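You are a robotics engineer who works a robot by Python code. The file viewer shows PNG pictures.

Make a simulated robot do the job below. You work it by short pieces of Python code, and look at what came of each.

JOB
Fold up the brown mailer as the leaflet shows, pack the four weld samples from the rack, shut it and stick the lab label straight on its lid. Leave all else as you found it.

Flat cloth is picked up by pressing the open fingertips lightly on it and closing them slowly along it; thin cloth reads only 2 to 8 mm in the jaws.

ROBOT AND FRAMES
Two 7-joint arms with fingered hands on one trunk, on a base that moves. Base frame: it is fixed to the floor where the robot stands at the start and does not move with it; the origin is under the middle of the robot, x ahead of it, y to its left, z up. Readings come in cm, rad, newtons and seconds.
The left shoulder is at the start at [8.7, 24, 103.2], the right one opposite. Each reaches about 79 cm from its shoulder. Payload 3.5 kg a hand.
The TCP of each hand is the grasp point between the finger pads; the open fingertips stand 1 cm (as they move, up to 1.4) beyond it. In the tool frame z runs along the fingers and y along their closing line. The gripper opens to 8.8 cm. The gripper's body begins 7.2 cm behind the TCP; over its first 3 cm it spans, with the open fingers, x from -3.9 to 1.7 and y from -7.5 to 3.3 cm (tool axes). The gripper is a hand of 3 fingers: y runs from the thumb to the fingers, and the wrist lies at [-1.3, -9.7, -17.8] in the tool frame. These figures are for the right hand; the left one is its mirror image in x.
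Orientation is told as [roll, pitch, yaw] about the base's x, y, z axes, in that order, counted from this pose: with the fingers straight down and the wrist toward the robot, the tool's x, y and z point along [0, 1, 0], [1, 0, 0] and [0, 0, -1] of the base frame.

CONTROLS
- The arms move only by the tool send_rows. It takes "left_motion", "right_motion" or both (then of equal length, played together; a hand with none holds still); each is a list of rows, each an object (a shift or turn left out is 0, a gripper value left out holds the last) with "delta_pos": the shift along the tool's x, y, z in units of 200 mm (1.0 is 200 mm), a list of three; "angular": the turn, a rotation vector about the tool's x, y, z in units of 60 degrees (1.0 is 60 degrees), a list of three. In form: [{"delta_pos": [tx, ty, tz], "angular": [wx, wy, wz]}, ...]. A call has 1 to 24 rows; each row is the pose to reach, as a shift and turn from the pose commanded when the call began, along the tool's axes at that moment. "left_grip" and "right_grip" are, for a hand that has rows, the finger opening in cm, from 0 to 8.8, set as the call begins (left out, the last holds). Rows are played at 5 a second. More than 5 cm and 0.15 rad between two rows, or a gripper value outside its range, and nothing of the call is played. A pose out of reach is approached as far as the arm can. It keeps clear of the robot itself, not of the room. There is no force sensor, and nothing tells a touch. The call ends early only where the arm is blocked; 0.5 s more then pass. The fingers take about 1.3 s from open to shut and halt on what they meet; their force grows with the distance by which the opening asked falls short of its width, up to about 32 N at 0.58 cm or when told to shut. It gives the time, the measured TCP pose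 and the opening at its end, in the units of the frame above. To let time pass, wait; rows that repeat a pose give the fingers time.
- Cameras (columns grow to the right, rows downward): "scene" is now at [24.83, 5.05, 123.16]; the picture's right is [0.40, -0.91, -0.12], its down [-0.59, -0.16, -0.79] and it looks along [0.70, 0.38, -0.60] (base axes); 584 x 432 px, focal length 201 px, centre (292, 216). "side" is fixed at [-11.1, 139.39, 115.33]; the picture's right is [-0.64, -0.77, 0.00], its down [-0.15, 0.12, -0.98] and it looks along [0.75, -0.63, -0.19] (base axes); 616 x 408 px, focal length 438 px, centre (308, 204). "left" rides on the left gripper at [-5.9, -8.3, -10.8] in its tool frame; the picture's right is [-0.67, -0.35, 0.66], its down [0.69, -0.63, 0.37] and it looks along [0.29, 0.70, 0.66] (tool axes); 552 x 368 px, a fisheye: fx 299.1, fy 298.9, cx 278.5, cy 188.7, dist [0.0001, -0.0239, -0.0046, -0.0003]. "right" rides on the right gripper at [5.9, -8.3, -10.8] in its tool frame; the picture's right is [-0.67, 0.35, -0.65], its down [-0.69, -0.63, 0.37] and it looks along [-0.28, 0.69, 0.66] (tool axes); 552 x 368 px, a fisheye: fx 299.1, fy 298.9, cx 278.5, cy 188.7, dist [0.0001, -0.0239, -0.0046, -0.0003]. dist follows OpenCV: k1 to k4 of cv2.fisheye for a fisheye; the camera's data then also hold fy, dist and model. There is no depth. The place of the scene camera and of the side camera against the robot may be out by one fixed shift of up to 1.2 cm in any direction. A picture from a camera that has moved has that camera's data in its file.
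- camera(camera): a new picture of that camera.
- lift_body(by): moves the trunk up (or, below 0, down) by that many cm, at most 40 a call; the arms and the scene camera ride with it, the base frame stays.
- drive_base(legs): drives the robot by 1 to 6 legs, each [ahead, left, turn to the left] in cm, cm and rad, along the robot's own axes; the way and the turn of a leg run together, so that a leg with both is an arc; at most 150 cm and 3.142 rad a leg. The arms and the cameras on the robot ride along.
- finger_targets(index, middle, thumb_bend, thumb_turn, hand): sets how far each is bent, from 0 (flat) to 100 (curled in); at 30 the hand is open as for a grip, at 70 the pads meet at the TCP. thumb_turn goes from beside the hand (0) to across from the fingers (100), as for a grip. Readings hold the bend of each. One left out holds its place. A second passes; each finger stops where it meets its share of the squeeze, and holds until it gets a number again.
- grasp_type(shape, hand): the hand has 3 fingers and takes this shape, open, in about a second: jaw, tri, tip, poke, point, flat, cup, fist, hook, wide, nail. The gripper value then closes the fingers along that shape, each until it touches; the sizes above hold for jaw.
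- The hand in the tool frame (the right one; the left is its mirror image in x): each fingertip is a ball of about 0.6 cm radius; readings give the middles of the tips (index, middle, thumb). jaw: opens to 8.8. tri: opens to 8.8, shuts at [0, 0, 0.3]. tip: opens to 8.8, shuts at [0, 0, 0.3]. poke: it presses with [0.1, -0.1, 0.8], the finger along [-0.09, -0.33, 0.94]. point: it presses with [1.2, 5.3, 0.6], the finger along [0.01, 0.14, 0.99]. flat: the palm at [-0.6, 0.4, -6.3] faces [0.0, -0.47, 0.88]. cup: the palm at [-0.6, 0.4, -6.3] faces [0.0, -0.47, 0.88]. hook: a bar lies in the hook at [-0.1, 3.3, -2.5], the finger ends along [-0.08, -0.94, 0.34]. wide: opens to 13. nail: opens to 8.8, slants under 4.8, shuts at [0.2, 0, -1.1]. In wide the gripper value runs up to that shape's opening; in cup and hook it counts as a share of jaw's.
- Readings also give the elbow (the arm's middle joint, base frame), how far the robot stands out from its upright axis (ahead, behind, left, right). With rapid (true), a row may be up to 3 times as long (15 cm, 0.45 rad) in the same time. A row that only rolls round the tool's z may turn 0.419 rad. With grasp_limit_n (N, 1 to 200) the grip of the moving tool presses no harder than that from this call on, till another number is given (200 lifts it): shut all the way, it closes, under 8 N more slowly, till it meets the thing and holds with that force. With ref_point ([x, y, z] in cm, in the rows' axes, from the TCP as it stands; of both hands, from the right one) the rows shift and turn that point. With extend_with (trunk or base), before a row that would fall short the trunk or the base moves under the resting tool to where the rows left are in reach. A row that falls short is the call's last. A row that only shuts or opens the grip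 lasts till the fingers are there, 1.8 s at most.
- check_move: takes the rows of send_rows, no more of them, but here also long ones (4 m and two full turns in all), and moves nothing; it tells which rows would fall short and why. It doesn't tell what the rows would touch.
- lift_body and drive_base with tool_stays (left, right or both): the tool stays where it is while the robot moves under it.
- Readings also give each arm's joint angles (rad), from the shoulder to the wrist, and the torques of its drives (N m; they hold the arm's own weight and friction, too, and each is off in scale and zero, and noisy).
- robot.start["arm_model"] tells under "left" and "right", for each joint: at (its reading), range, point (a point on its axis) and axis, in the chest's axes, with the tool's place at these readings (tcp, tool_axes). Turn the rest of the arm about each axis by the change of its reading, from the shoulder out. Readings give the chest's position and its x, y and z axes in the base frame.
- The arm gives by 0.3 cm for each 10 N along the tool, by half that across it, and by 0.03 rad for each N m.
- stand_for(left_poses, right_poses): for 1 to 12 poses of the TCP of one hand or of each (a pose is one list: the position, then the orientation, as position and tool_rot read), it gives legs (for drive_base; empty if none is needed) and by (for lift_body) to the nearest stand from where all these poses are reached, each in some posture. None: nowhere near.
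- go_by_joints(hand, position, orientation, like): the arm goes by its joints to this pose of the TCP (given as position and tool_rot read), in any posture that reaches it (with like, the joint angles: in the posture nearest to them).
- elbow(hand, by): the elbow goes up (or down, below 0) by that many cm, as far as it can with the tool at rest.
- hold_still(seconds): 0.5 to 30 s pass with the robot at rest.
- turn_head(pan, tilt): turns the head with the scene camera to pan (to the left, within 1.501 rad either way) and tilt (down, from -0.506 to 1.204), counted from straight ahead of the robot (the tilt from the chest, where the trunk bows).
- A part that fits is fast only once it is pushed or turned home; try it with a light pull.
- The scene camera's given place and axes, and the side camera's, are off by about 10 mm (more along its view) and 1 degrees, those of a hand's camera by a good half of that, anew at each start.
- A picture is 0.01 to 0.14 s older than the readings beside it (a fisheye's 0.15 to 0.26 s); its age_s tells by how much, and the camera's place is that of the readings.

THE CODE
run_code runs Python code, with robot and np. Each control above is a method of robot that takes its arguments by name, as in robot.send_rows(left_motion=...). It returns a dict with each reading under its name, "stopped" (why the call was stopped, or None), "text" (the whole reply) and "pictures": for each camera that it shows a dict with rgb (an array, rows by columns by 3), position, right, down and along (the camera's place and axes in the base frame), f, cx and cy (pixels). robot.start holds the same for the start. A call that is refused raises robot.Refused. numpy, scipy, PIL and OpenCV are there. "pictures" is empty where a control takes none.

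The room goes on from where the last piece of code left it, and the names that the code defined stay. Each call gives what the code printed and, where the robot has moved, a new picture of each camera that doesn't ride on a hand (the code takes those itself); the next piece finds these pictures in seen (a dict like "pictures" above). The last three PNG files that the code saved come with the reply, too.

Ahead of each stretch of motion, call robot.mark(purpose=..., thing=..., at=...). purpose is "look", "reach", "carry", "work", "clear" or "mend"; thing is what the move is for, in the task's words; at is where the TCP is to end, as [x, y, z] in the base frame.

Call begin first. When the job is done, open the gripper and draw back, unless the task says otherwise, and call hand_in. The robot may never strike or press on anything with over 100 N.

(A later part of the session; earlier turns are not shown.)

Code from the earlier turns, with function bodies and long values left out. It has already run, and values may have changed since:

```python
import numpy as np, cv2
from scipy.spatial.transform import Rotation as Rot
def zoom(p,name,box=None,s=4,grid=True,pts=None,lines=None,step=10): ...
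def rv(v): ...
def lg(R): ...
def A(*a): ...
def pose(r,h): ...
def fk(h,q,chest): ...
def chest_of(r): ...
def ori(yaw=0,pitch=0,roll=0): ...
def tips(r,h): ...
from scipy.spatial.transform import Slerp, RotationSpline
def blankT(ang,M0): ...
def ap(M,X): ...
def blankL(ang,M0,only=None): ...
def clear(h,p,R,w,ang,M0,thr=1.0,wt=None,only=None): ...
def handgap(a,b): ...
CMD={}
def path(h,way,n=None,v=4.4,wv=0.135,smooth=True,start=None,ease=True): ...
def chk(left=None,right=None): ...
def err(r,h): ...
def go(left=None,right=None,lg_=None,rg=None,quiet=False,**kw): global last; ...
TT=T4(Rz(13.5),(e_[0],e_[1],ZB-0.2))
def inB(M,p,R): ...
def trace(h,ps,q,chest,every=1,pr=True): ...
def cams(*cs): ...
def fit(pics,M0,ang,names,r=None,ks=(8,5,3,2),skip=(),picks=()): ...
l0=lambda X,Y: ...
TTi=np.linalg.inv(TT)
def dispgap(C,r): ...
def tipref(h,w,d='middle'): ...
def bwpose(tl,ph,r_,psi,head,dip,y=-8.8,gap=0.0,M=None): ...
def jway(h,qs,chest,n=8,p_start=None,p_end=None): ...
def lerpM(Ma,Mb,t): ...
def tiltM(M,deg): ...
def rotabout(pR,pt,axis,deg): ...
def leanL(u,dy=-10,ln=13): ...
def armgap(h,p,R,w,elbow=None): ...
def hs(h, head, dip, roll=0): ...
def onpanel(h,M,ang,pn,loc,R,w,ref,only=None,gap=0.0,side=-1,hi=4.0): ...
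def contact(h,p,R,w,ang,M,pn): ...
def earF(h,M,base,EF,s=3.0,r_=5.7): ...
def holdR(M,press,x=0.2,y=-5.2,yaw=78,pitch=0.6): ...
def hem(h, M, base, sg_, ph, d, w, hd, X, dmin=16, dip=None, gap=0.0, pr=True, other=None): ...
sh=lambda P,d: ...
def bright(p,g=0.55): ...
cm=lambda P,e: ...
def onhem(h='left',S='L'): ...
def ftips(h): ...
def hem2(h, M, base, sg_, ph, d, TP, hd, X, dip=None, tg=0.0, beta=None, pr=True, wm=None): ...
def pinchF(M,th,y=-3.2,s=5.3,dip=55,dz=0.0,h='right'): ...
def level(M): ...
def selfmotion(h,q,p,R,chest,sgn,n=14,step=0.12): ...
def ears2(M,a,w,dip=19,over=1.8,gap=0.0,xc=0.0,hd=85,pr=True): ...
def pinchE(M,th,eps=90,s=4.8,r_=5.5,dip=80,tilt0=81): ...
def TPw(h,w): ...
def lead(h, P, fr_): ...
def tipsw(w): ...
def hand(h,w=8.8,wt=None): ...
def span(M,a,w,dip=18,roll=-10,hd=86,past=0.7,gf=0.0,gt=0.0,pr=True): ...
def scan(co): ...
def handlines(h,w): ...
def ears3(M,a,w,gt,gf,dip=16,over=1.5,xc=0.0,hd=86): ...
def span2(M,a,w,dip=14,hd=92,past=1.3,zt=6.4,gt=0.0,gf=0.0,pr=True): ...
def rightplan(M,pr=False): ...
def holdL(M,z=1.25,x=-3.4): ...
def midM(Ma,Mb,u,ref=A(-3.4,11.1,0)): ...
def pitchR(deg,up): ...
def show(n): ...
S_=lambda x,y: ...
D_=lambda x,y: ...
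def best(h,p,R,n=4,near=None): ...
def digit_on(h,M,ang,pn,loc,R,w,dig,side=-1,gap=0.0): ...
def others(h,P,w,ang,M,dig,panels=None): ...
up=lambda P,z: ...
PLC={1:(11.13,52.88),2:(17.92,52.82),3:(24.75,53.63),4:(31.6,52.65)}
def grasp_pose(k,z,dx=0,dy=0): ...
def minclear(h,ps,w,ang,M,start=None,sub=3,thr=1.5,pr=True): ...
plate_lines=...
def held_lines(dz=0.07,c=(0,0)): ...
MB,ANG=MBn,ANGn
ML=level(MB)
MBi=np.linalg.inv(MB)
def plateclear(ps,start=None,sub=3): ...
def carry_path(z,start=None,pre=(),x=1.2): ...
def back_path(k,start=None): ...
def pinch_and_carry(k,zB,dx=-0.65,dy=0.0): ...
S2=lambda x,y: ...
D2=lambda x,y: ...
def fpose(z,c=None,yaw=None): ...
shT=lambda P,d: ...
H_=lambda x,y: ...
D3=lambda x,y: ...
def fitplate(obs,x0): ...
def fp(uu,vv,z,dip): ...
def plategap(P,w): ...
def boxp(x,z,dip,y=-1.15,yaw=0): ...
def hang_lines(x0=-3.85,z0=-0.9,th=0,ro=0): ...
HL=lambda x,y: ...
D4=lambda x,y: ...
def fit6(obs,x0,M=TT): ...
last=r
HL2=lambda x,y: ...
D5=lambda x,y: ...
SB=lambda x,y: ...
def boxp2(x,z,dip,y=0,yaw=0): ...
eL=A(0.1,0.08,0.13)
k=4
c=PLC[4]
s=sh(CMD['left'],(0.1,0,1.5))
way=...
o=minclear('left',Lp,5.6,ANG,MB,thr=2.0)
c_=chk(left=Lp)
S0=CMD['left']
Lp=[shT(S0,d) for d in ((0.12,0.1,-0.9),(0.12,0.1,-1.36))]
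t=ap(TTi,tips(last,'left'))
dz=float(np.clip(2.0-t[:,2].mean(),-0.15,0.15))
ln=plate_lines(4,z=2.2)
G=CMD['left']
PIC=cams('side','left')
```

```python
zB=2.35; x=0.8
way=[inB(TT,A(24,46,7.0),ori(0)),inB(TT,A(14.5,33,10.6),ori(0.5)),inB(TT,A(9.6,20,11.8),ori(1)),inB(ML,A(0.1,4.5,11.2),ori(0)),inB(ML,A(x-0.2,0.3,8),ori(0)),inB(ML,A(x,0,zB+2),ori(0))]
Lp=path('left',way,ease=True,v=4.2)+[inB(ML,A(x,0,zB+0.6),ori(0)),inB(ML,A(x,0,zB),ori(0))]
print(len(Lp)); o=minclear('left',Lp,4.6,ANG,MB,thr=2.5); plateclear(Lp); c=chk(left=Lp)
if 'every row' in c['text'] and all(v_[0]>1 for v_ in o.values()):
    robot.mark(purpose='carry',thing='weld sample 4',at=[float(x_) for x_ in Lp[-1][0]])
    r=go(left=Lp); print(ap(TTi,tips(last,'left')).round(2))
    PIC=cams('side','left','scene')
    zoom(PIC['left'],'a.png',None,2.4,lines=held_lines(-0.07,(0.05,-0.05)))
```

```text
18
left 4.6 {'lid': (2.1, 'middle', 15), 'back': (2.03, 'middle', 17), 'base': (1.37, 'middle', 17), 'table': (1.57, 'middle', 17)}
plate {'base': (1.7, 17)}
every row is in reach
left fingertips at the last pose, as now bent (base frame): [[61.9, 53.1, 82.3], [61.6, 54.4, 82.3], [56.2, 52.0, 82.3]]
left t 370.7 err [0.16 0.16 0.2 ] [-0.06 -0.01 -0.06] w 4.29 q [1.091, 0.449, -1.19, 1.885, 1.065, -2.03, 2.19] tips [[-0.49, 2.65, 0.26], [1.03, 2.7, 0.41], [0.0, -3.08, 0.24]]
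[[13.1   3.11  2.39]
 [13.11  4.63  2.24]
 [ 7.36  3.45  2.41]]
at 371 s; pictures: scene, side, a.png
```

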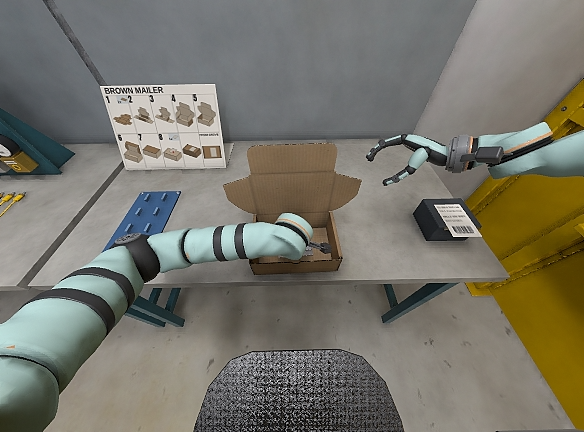

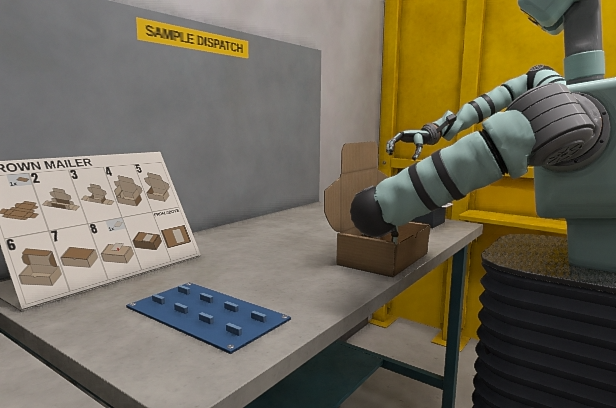

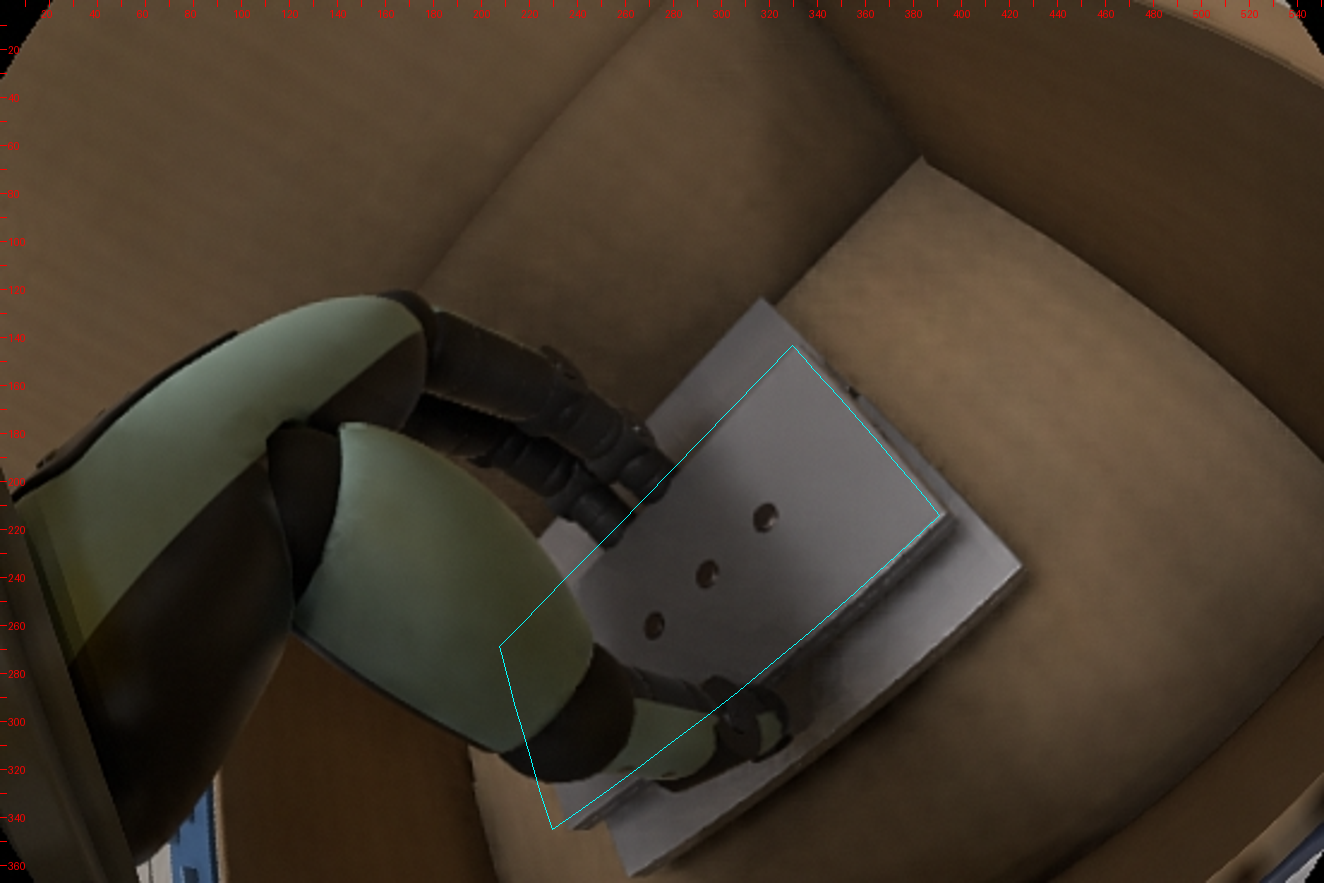

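```python
qL=np.array(last['left_joint angles']); qR=np.array(last['right_joint angles']); CH=chest_of(last)
def angs(**k): a=dict(ANG); a.update(k); return a
print(ANG)
Rp_=hs('left',-58,3,0)
PROP=digit_on('left',MB,ANG,'lid',(15.43+10.8,-1.0),Rp_,5.6,'middle',side=1,gap=0.0)
print(ap(MBi,PROP[0]).round(1),others('left',PROP,5.6,ANG,MB,'middle'),[others('left',PROP,5.6,angs(flap=f),MB,'middle',['flap']) for f in (60,75,90,100)])
s0=up(CMD['left'],-0.35); s1=up(s0,2.5)
sl=Slerp([0,1],Rot.from_matrix([s0[1],PROP[1]]))
way=[(ap(ML,A(0.5,0.2,10)),sl(0.06).as_matrix()),(ap(ML,A(0.5,-0.5,15.5)),sl(0.4).as_matrix()),(ap(ML,A(1.5,-1.5,18.3)),sl(0.8).as_matrix()),sh(PROP,(-0.6,0,0))]
Lp=[s1]+path('left',way,start=s1,ease=False)+[PROP]
print(len(Lp)); minclear('left',Lp,5.6,ANG,MB,thr=2.5); qs=trace('left',Lp,qL,CH,every=3)
def sweep(f,lid=0,rho=5.7,gap=0.0,y=-1.5):
    return digit_on('right',MB,angs(flap=f,lid=ANG['lid']+lid),'flap',(29.98+rho,y),hs('right',102,40,20+(f+lid)*0.3),5.4,'thumb',gap=gap)
S0=sweep(0,gap=0.6)
Rp=path('right',[inB(ML,A(10.5,-14,27.5),hs('right',100,40,20)),sh(S0,(0.5,-4,0)),S0],n=len(Lp))
minclear('right',Rp,5.4,ANG,MB,thr=2.5); print(ap(MBi,S0[0]).round(1))
print([handgap((*a,5.6),(*b,5.4))[0] for a,b in zip(Lp,Rp)])
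c=chk(left=Lp,right=Rp)
```

```text
{'front': np.float64(87.4668205973944), 'back': np.float64(88.54039038352981), 'eBR': 90, 'eFR': 90, 'eBL': 89, 'eFL': 89, 'lid': np.float64(1.0356891402145196), 'sL': 90, 'bL': 90, 'iL': 90, 'sR': 90, 'bR': 90, 'iR': 90, 'flap': np.float64(-0.8231603713051274), 'dL': np.float64(-1.8308361418459773), 'dR': np.float64(0.9869395294185449)}
[ 4.  -2.6 19.7] ('lid', (0.8, 'middle')) [('flap', (2.0, 'index')), ('flap', (1.8, 'index')), ('flap', (0.7, 'palm')), ('flap', (-0.5, 'palm'))]
15
left 5.6 {'base': (2.09, 'middle', 0), 'back': (1.8, 'middle', 0), 'lid': (0.02, 'middle', 14), 'table': (2.29, 'middle', 0), 'flap': (1.81, 'index', 14)}
    0 e 0.0 0.00 [ 1.11  0.45 -1.15  1.91  1.12 -2.09  2.21] m 0.60 elb [-2. 33. 20.] wr [ 1.  4. 22.]
    3 e 0.0 0.00 [ 1.11  0.55 -0.99  2.15  1.16 -2.11  2.4 ] m 0.36 elb [-2. 36. 21.] wr [-2.  8. 29.]
    6 e 0.0 0.00 [ 0.74  0.38 -0.72  2.27  0.74 -1.95  2.22] m 0.25 elb [-10.  34.  12.] wr [-4. 11. 28.]
    9 e 0.0 0.00 [ 0.44  0.18 -0.59  2.29  0.3  -1.52  2.02] m 0.22 elb [-18.  30.   6.] wr [-5. 13. 25.]
    12 e 0.0 0.00 [ 0.26  0.01 -0.56  2.2  -0.06 -1.03  2.03] m 0.31 elb [-24.  26.   4.] wr [-6. 11. 21.]
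    14 e 0.0 0.00 [ 0.24 -0.06 -0.53  2.12 -0.17 -0.86  2.07] m 0.34 elb [-25.  24.   4.] wr [-4. 10. 19.]
right 5.4 {'flap': (0.28, 'thumb', 9)}
[12.  -0.3 29.2]
[16.0, 15.6, 16.5, 17.7, 18.0, 17.0, 16.0, 14.8, 13.7, 12.5, 11.4, 10.2, 8.8, 7.5, 7.2]
every row is in reach
left fingertips at the last pose, as now bent (base frame): [[65.0, 52.8, 100.4], [65.1, 52.8, 98.9], [61.1, 48.6, 99.9]]
right fingertips at the last pose, as now bent (base frame): [[71.9, 57.8, 110.4], [72.7, 57.3, 109.4], [67.3, 53.4, 108.4]]
at 371 s; pictures: scene, side
```

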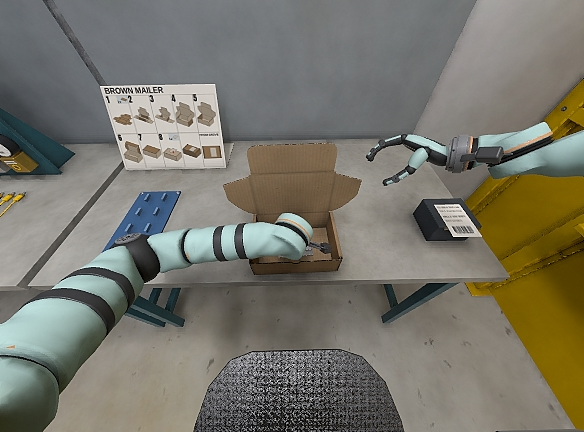

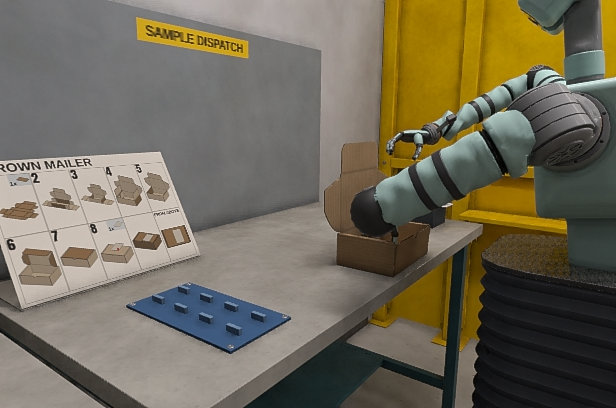

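```python
Rp=path('right',[inB(ML,A(11.5,-14.5,27.8),hs('right',100,40,20)),sh(S0,(1.0,-5,0)),S0],n=len(Lp))
o=minclear('right',Rp,5.4,ANG,MB,thr=2.5)
robot.mark(purpose='clear',thing='weld sample 4',at=[float(x) for x in s0[0]])
r=go(left=[s0]); r=go(left=[s0],lg_=5.6,grasp_limit_n=200); print(ftips('left'))
P_=cams('left')['left']; zoom(P_,'c.png',None,1.8)
c=chk(left=Lp,right=Rp)
if 'every row' in c['text'] and all(v_[0]>0.35 for v_ in o.values()) and np.ptp(ftips('left')[:,1])>6.3:
    robot.mark(purpose='reach',thing='front flap and lid of the mailer',at=[float(x) for x in S0[0]])
    r=go(left=Lp,right=Rp); print(last['left_joint torques'],last['right_joint torques'])
    PIC=cams('scene','side','left','right')
    zoom(PIC['scene'],'a.png',(200,110,400,290),6,lines=blankL(ANG,MB)); zoom(PIC['side'],'b.png',(300,100,470,290),6,lines=blankL(ANG,MB))
```

```text
right 5.4 {'flap': (0.52, 'thumb', 14)}
left t 371.2 err [0.18 0.07 0.29] [ 0.17 -0.19  0.  ] w 4.31 q [1.089, 0.447, -1.194, 1.881, 1.052, -2.025, 2.189] tips [[-0.49, 2.65, 0.26], [1.0, 2.75, 0.3], [0.0, -3.08, 0.24]]
left t 372.7 err [0.19 0.08 0.18] [0. 0. 0.] w 6.09 q [1.086, 0.445, -1.196, 1.881, 1.052, -2.023, 2.189] tips [[-0.52, 3.4, 0.32], [0.88, 3.79, 0.34], [-0.03, -3.69, 0.27]]
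[[-0.47  3.54  0.25]
 [ 0.89  3.9   0.25]
 [ 0.   -3.59  0.25]]
every row is in reach
left fingertips at the last pose, as now bent (base frame): [[65.6, 53.4, 100.4], [65.8, 53.7, 99.0], [60.7, 48.2, 99.9]]
right fingertips at the last pose, as now bent (base frame): [[71.9, 57.8, 110.4], [72.7, 57.3, 109.4], [67.3, 53.4, 108.4]]
left t 376.2 err [0.03 0.15 0.08] [-0.07  0.18  0.14] w 5.64 q [0.459, 0.258, -0.735, 2.147, -0.239, -1.101, 2.632] tips [[-0.52, 3.4, 0.32], [0.94, 3.2, 0.29], [-0.07, -3.54, 0.31]]
right t 376.2 err [-0.15  0.03 -0.16] [-0.12  0.06  0.09] w 5.36 q [2.073, 0.979, -2.021, 1.625, 0.585, 0.368, 2.026] tips [[0.51, 3.35, 0.32], [-0.97, 3.32, 0.31], [-0.1, -3.31, 0.21]]
[5.96, -0.91, 2.0, 4.8, -0.35, 0.05, 0.12] [13.52, 1.24, 5.42, -2.54, 0.23, 0.32, -0.13]
at 376 s; pictures: scene, side, c.png, a.png, b.png
```

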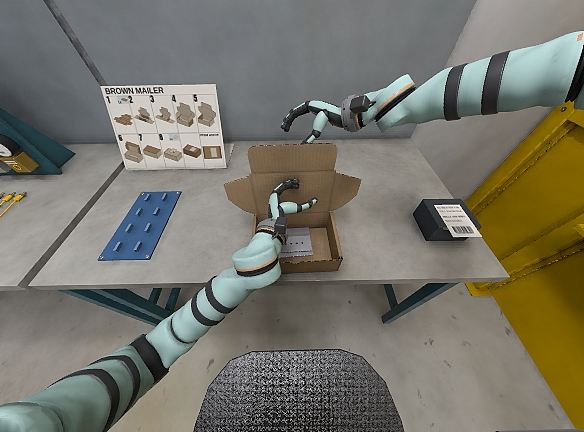

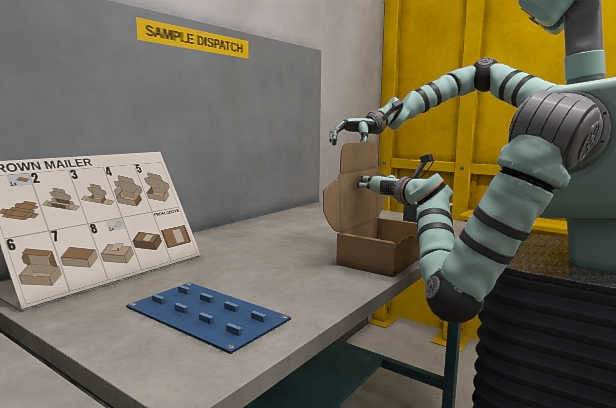

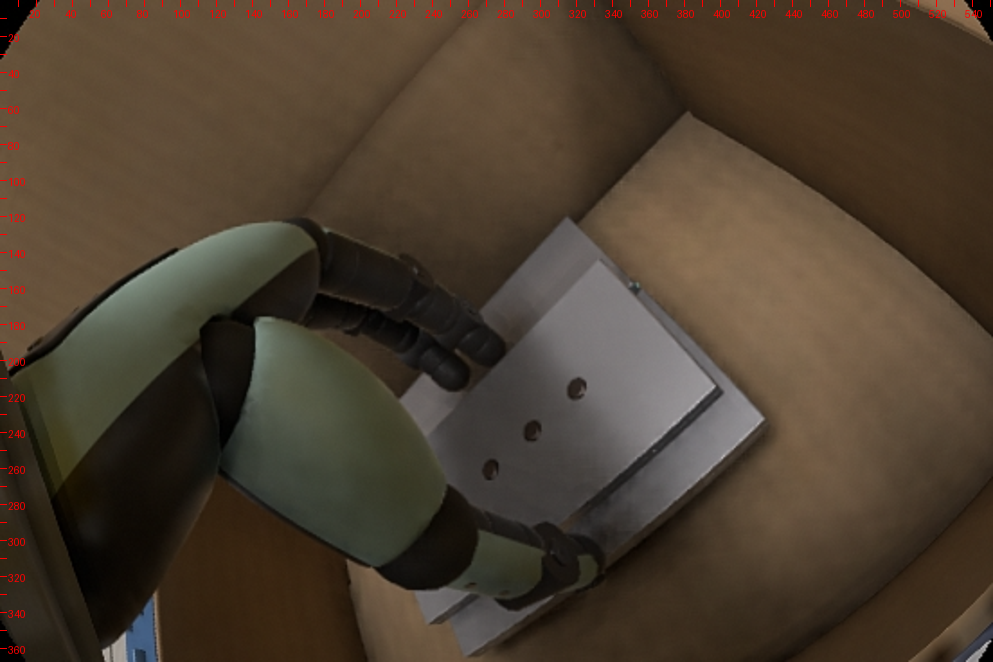

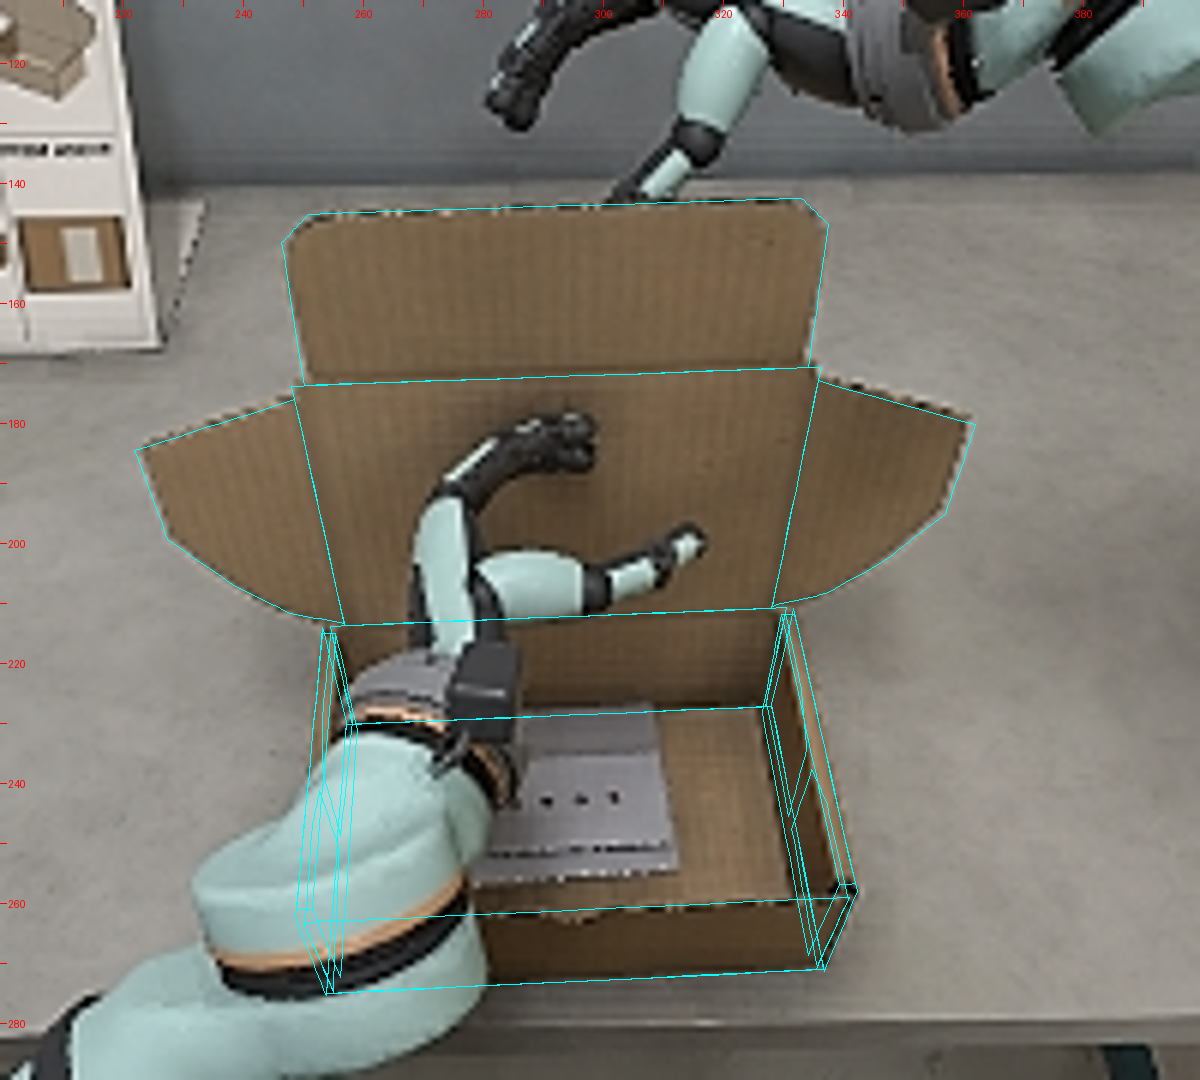

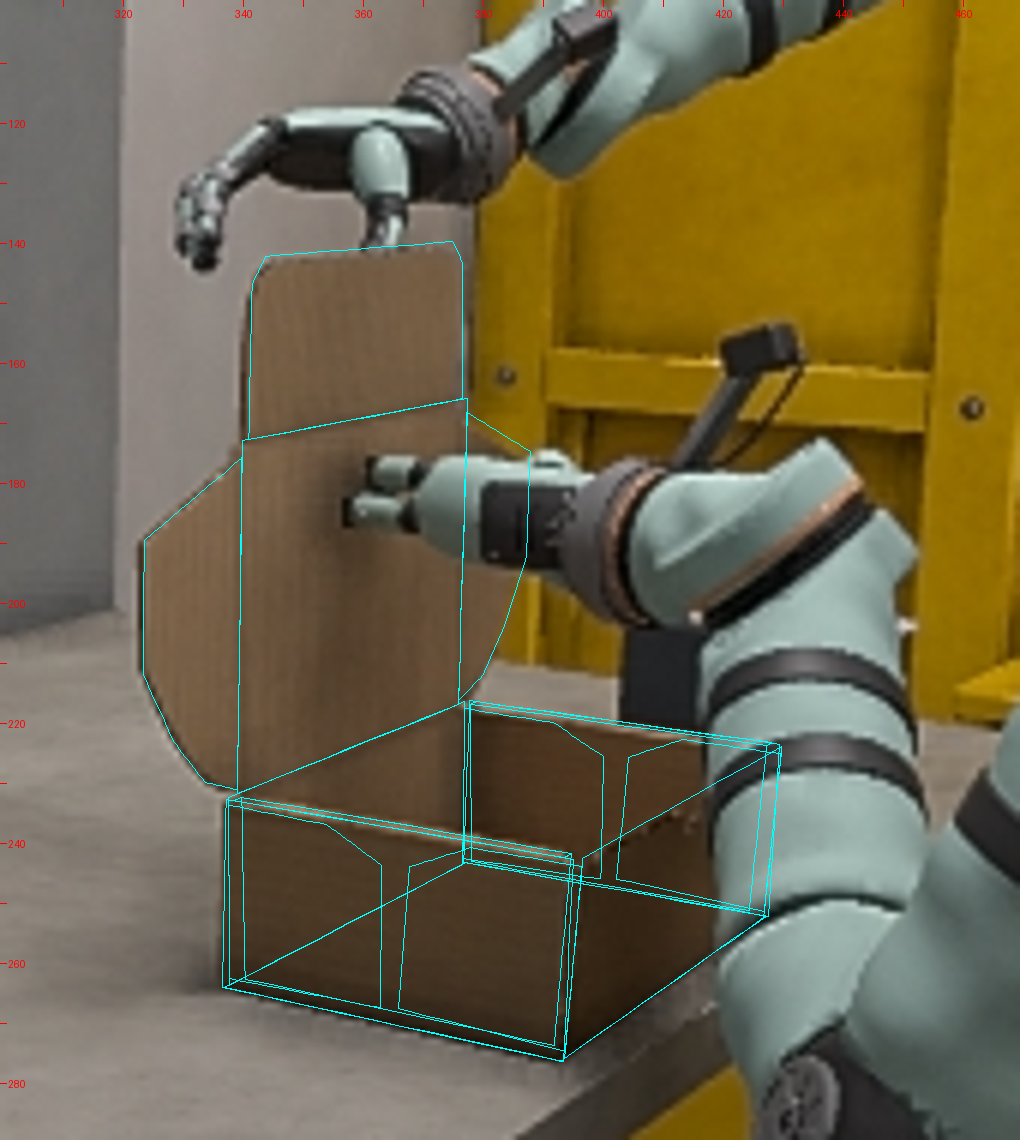

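```python
tq0=(np.array(last['left_joint torques']),np.array(last['right_joint torques']))
Rp=[sweep(f,lid=l) for f,l in ((3,0.5),(13,1.5),(25,2),(37,2.5),(49,3),(61,3),(70,3))]
print([handgap((*CMD['left'],5.6),(*b,5.4))[0] for b in Rp])
robot.mark(purpose='work',thing='fold the front flap',at=[float(x) for x in Rp[-1][0]])
r=go(right=Rp); print('left err',*err(last,'left'),last['left_fingertips'],ap(TTi,last['left_elbow']))
def wrench(h,dt):
    q=np.array(last[h+'_joint angles']); p,R,pts,ax=fk(h,q,chest_of(last)); J=np.cross(ax,(p-pts)/100)
    return (MB[:3,:3].T@np.linalg.lstsq(J,dt,rcond=None)[0]).round(1)
print('F left',wrench('left',np.array(last['left_joint torques'])-tq0[0]),last['right_joint torques'])
PIC=cams('scene','side','left','right')
M_,A_=fit({k:PIC[k] for k in('scene','side')},MB,angs(flap=68,lid=ANG['lid']+3),['x','y','yaw','pit','back','lid','flap'],ks=(5,3,2))
zoom(PIC['scene'],'a.png',(200,110,400,290),6,lines=blankL(A_,M_)); zoom(PIC['side'],'b.png',(300,100,470,290),6,lines=blankL(A_,M_))
```

```text
[7.0, 6.9, 6.6, 6.3, 5.9, 4.7, 3.8]
right t 378.2 err [-0.28 -0.14  0.  ] [ 0.24 -0.25 -0.19] w 5.79 q [1.723, 1.138, -1.651, 1.901, 0.503, 0.318, 1.583] tips [[0.51, 3.35, 0.32], [-0.97, 3.32, 0.31], [0.26, -3.59, 0.25]]
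left err [ 0.05 -0.01 -0.04] [-0.11  0.3  -0.03] [[-0.44, 3.46, 0.36], [0.81, 3.72, 0.35], [-0.07, -3.54, 0.31]] [-17.69  32.66   6.51]
F left [-0.4  2.1  1.2] [11.78, 2.22, 4.57, -0.22, 0.06, 0.09, -0.16]
in T [11.17  3.68  0.1 ] rpy [ 0.    0.54 -2.79] {'front': 87.5, 'back': 88.8, 'eBR': 90.0, 'eFR': 90.0, 'eBL': 89.0, 'eFL': 89.0, 'lid': 7.8, 'sL': 90.0, 'bL': 90.0, 'iL': 90.0, 'sR': 90.0, 'bR': 90.0, 'iR': 90.0, 'flap': 71.2, 'dL': -1.8, 'dR': 1.0} med 0.58
at 378 s; pictures: scene, side, a.png, b.png
```

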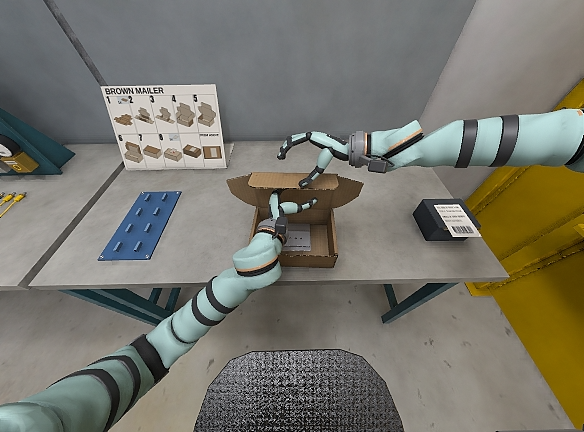

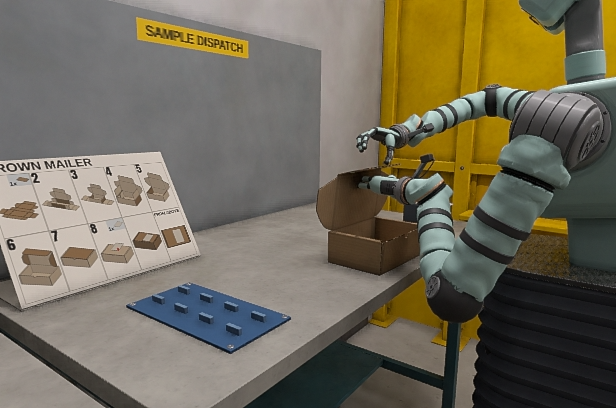

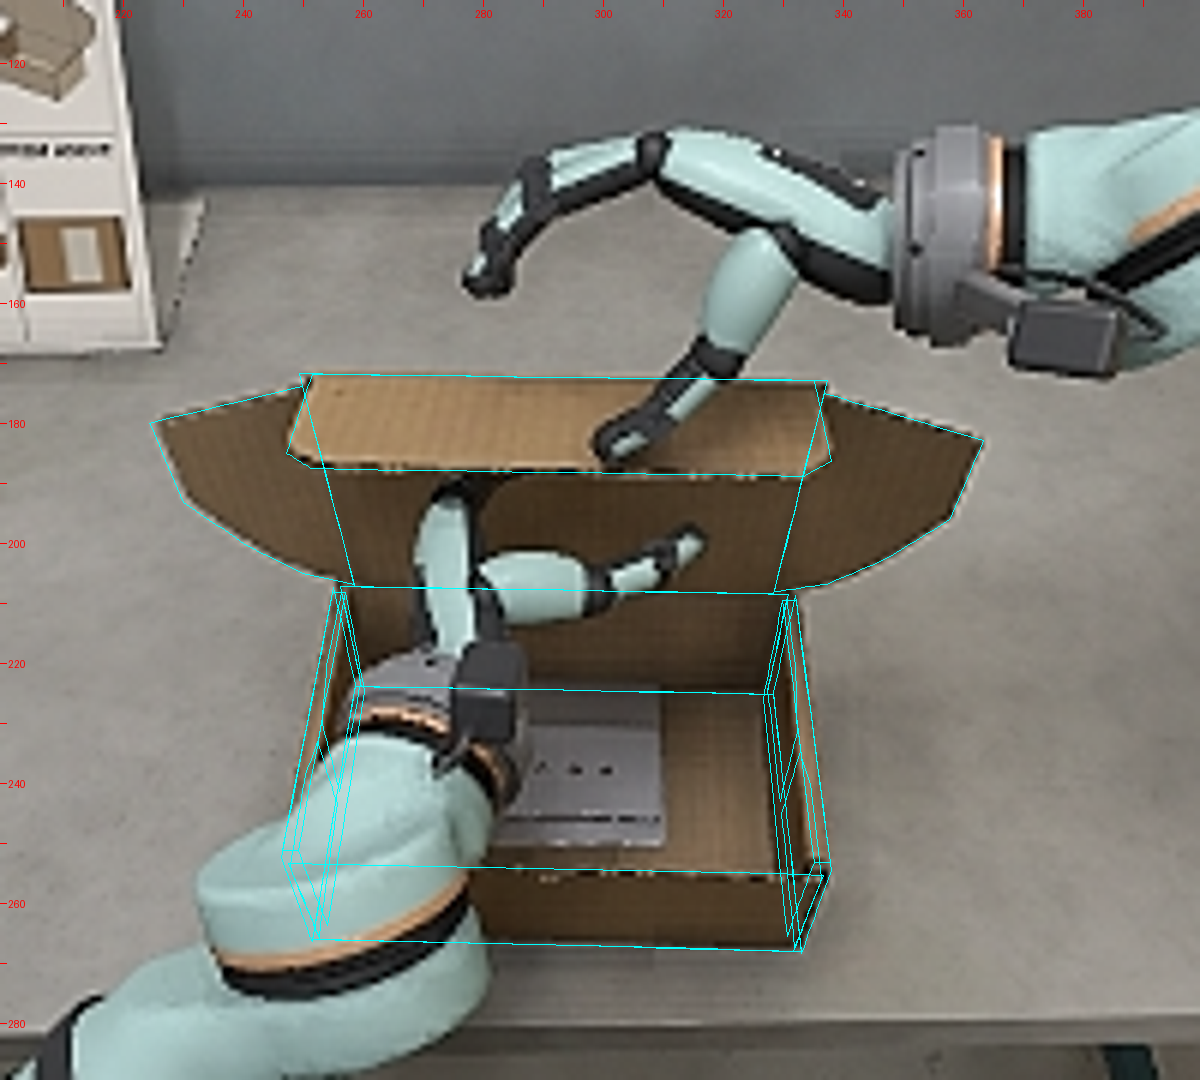

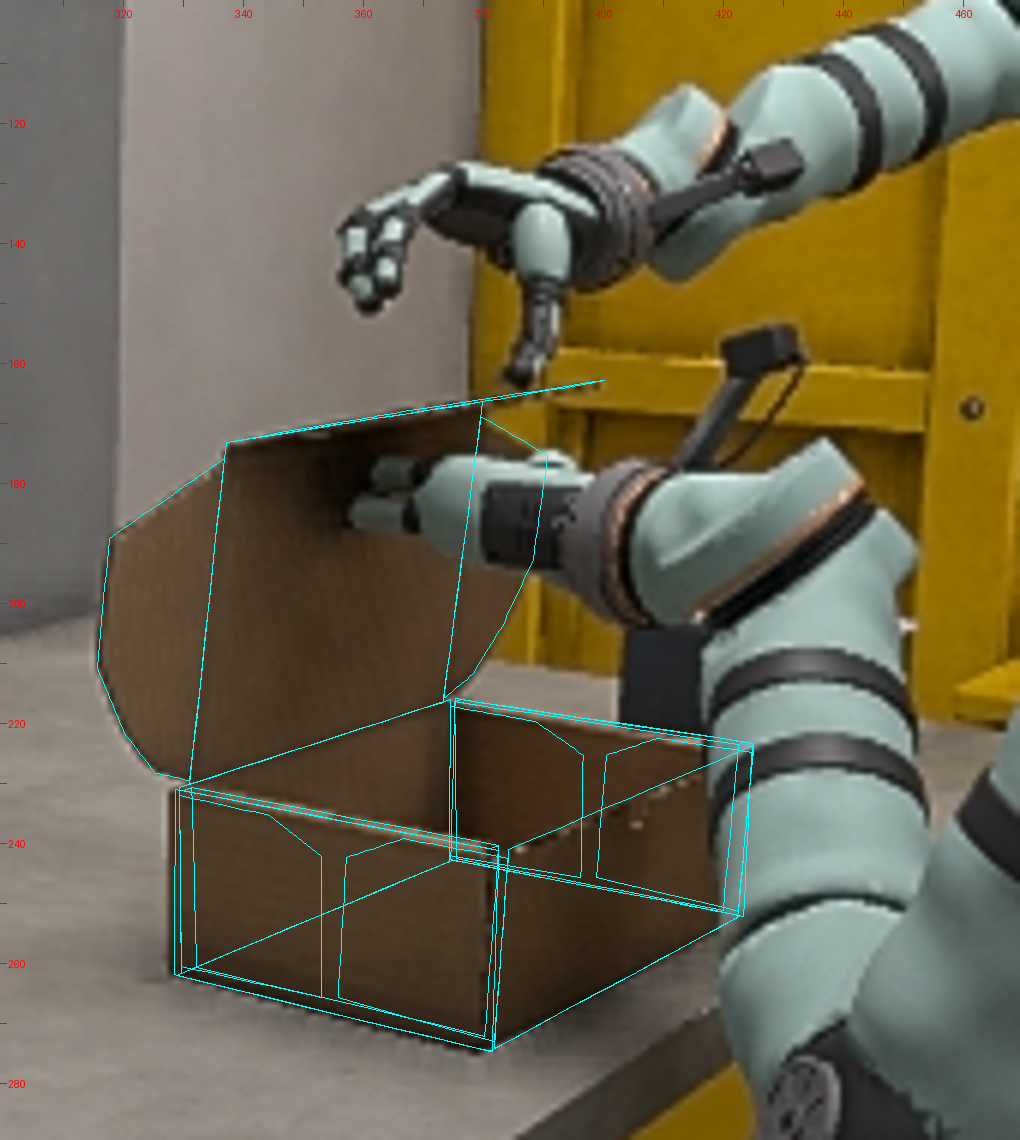

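```python
M_,A_=fit({k:PIC[k] for k in('scene','side')},M_,A_,['x','y','yaw','back','lid','flap'],ks=(2,1.5))
MB=level(M_); ML=MB; MBi=np.linalg.inv(MB); ANG=A_
Ts=blankT(ANG,MB); tl=ap(np.linalg.inv(Ts['flap']),tips(last,'right')[2]); print('thumb on flap',(tl-A(29.98,0,0)).round(2))
f0=ANG['flap']; rho0=tl[0]-29.98; y0=tl[1]
def sweep2(f,lid,rho):
    a=angs(flap=f,lid=ANG['lid']+lid); p,R=digit_on('right',MB,a,'flap',(29.98+rho,y0),hs('right',106,40,42+(f+lid-f0)*0.3),5.4,'thumb'); return (p,R),a
P_0,_=sweep2(f0,0,rho0); off=CMD['right'][0]-P_0[0]; print('off',(MB[:3,:3].T@off).round(2),np.degrees(np.linalg.norm(lg(P_0[1]@CMD['right'][1].T))))
steps=((78,0),(86,0),(94,0.5),(102,1.5),(109,2.5),(115,3),(119,3))
Rp=[];As=[]
for f,l in steps:
    P,a=sweep2(f,l,rho0-0.3*(f-f0)/48); nrm=blankT(a,MB)['flap'][:3,2]; n0=Ts['flap'][:3,2]
    Rp.append((P[0]+off-n0*(off@n0)+nrm*(off@n0),P[1])); As.append(a)
L0=CMD['left']
Lp=[sh(L0,d) for d in ((0,0,-0.6),(-0.1,0.2,-1.5),(-0.9,1.2,-2.6),(-2.2,3.2,-3.4),(-3.4,6,-3.8),(-4.2,9,-3.8),(-4.5,11,-3.6))]
for P,Q,a in zip(Lp,Rp,As): print(clear('left',*P,5.6,a,MB,1.5),others('right',Q,5.4,a,MB,'thumb'),handgap((*P,5.6),(*Q,5.4))[0])
c=chk(left=Lp,right=Rp); qs=trace('left',Lp,np.array(last['left_joint angles']),CH,every=2)
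```

```text
in T [11.24  3.7   0.1 ] rpy [-0.    0.54 -3.1 ] {'front': 87.5, 'back': 88.6, 'eBR': 90.0, 'eFR': 90.0, 'eBL': 89.0, 'eFL': 89.0, 'lid': 8.4, 'sL': 90.0, 'bL': 90.0, 'iL': 90.0, 'sR': 90.0, 'bR': 90.0, 'iR': 90.0, 'flap': 71.0, 'dL': -1.8, 'dR': 1.0} med 0.46
thumb on flap [ 6.79 -1.87 -1.05]
off [0.7  0.13 0.36] 0.6060450491361048
{'lid': (0.24, 'index')} ('flap', (2.0, 'thumb')) 3.5
{'lid': (0.45, 'index')} ('flap', (1.8, 'thumb')) 3.5
{'lid': (1.29, 'index')} ('flap', (1.7, 'thumb')) 3.9
{} ('flap', (1.5, 'thumb')) 4.0
{'flap': (1.28, 'index')} ('lid', (1.3, 'ring')) 4.8
{'flap': (1.26, 'index')} ('lid', (0.6, 'ring')) 6.8
{'flap': (1.3, 'index')} ('lid', (0.3, 'ring')) 8.4
every row is in reach
left fingertips at the last pose, as now bent (base frame): [[59.2, 63.5, 96.8], [59.3, 63.7, 95.4], [54.4, 58.4, 96.3]]
right fingertips at the last pose, as now bent (base frame): [[61.2, 56.4, 103.6], [62.4, 56.5, 103.0], [59.8, 51.4, 99.0]]
    0 e 0.0 0.00 [ 0.33  0.1  -0.62  2.12 -0.25 -0.93  2.36] m 0.40 elb [-22.  29.   5.] wr [-4. 10. 19.]
    2 e 0.0 0.00 [ 0.18  0.01 -0.55  2.12 -0.23 -0.77  2.12] m 0.39 elb [-26.  26.   4.] wr [-5. 12. 17.]
    4 e 0.0 0.00 [ 0.04  0.09 -0.47  2.23 -0.09 -0.68  1.98] m 0.28 elb [-30.  29.   4.] wr [-7. 17. 16.]
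    6 e 0.0 0.00 [-0.03  0.19 -0.35  2.32  0.11 -0.66  1.87] m 0.20 elb [-32.  32.   4.] wr [-8. 22. 16.]
at 378 s; pictures: scene, side
```

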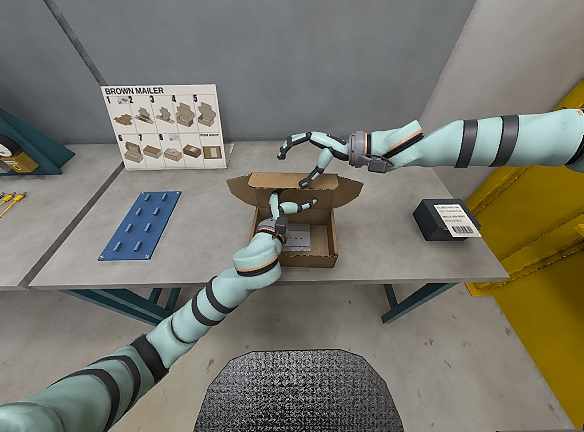

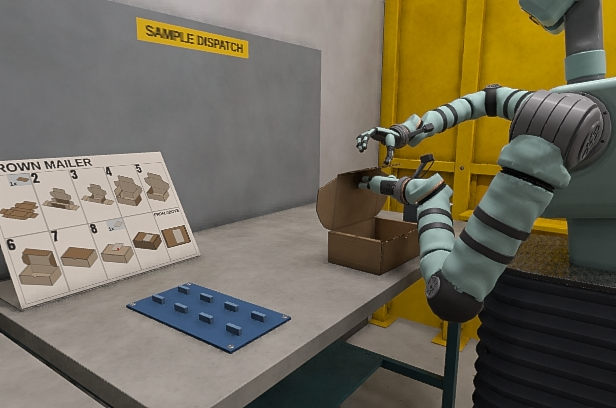

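```python
def sweep2(f,lid,rho):
    s=(f-f0)/48; a=angs(flap=f,lid=ANG['lid']+lid); p,R=digit_on('right',MB,a,'flap',(29.98+rho,y0),hs('right',106-12*s,40+8*s,42+10*s),5.4,'thumb'); return (p,R),a
steps=((78,-0.3),(86,-0.6),(94,-0.3),(102,0.5),(109,1.3),(115,2),(120,2))
Rp=[];As=[]
for f,l in steps:
    P,a=sweep2(f,l,rho0-0.45*(f-f0)/48); nrm=blankT(a,MB)['flap'][:3,2]; n0=Ts['flap'][:3,2]
    Rp.append((P[0]+off-n0*(off@n0)+nrm*(off@n0),P[1])); As.append(a)
print((MB[:3,:3].T@(off-n0*(off@n0))).round(2),off@n0)
# the model's tip sits ahead of the real one only by the thumb's yield; keep the true tip on the planned arc
tp=np.array(last['right_fingertips'][2]); e=pose(last,'right')[0]-CMD['right'][0]
Rp=[]
for (f,l),a in zip(steps,As):
    P,_=sweep2(f,l,0); Rp.append((ap(blankT(a,MB)['flap'],A(29.98+rho0-0.45*(f-f0)/48,y0,tl[2]))-P[1]@tp-e,P[1]))
for P,Q,a in zip(Lp,Rp,As): print(clear('left',*P,5.6,a,MB,1.5),others('right',Q,5.4,a,MB,'thumb'),handgap((*P,5.6),(*Q,5.4))[0],ap(MBi,Q[0]+Q[1]@tp).round(1))
c=chk(left=Lp,right=Rp)
if 'every row' in c['text']:
    robot.mark(purpose='work',thing='fold the front flap',at=[float(x) for x in Rp[-1][0]])
    r=go(left=Lp,right=Rp); tqR=np.array(last['right_joint torques']); print(tqR)
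    PIC=cams('scene','side','left','right')
    M_,A_=fit({k:PIC[k] for k in('scene','side')},MB,As[-1],['x','y','yaw','pit','back','lid','flap'],ks=(5,3,2))
    zoom(PIC['scene'],'a.png',(200,110,400,290),6,lines=blankL(A_,M_)); zoom(PIC['side'],'b.png',(300,100,470,290),6,lines=blankL(A_,M_))
```

```text
[ 0.6   0.13 -0.13] -0.502064386079138
{'lid': (0.3, 'index')} ('flap', (2.0, 'thumb')) 3.6 [-0.4 -1.8 24.1]
{'lid': (0.56, 'index')} ('flap', (1.9, 'thumb')) 3.7 [-0.4 -1.8 23.2]
{'lid': (1.43, 'index')} ('flap', (1.8, 'thumb')) 4.1 [-0.4 -1.8 22.3]
{} ('flap', (1.5, 'middle')) 4.3 [-0.4 -1.8 21.2]
{'flap': (1.49, 'index')} ('flap', (0.7, 'middle')) 5.3 [-0.4 -1.8 20.4]
{'flap': (1.34, 'index')} ('lid', (0.1, 'middle')) 7.2 [-0.2 -1.8 19.7]
{'flap': (1.28, 'index')} ('flap', (-0.4, 'middle')) 8.8 [ 0.1 -1.8 19.2]
every row is in reach
left fingertips at the last pose, as now bent (base frame): [[59.2, 63.5, 96.8], [59.3, 63.7, 95.4], [54.4, 58.4, 96.3]]
right fingertips at the last pose, as now bent (base frame): [[63.1, 56.6, 103.0], [64.3, 56.2, 102.5], [60.3, 51.5, 99.3]]
left t 380.8 err [ 0.08 -0.02  0.09] [ 0.01  0.26 -0.09] w 5.7 q [0.126, 0.515, -0.546, 2.335, -0.229, -0.791, 2.541] tips [[-0.47, 3.43, 0.27], [0.88, 3.36, 0.32], [-0.07, -3.54, 0.31]]
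right t 380.8 err [-0.27 -0.03  0.03] [-0.12  0.15  0.13] w 5.95 q [1.517, 1.11, -1.492, 1.981, 0.515, -0.005, 1.461] tips [[0.51, 3.35, 0.32], [-0.88, 3.44, 0.38], [0.0, -3.5, 0.28]]
[11.36  2.94  5.14 -0.96  0.01 -0.05 -0.2 ]
in T [11.36  3.74  0.1 ] rpy [ 0.    0.07 -3.58] {'front': 87.5, 'back': 87.8, 'eBR': 90.0, 'eFR': 90.0, 'eBL': 89.0, 'eFL': 89.0, 'lid': 6.0, 'sL': 90.0, 'bL': 90.0, 'iL': 90.0, 'sR': 90.0, 'bR': 90.0, 'iR': 90.0, 'flap': 116.6, 'dL': -1.8, 'dR': 1.0} med 0.51
at 382 s; pictures: scene, side, a.png, b.png
```

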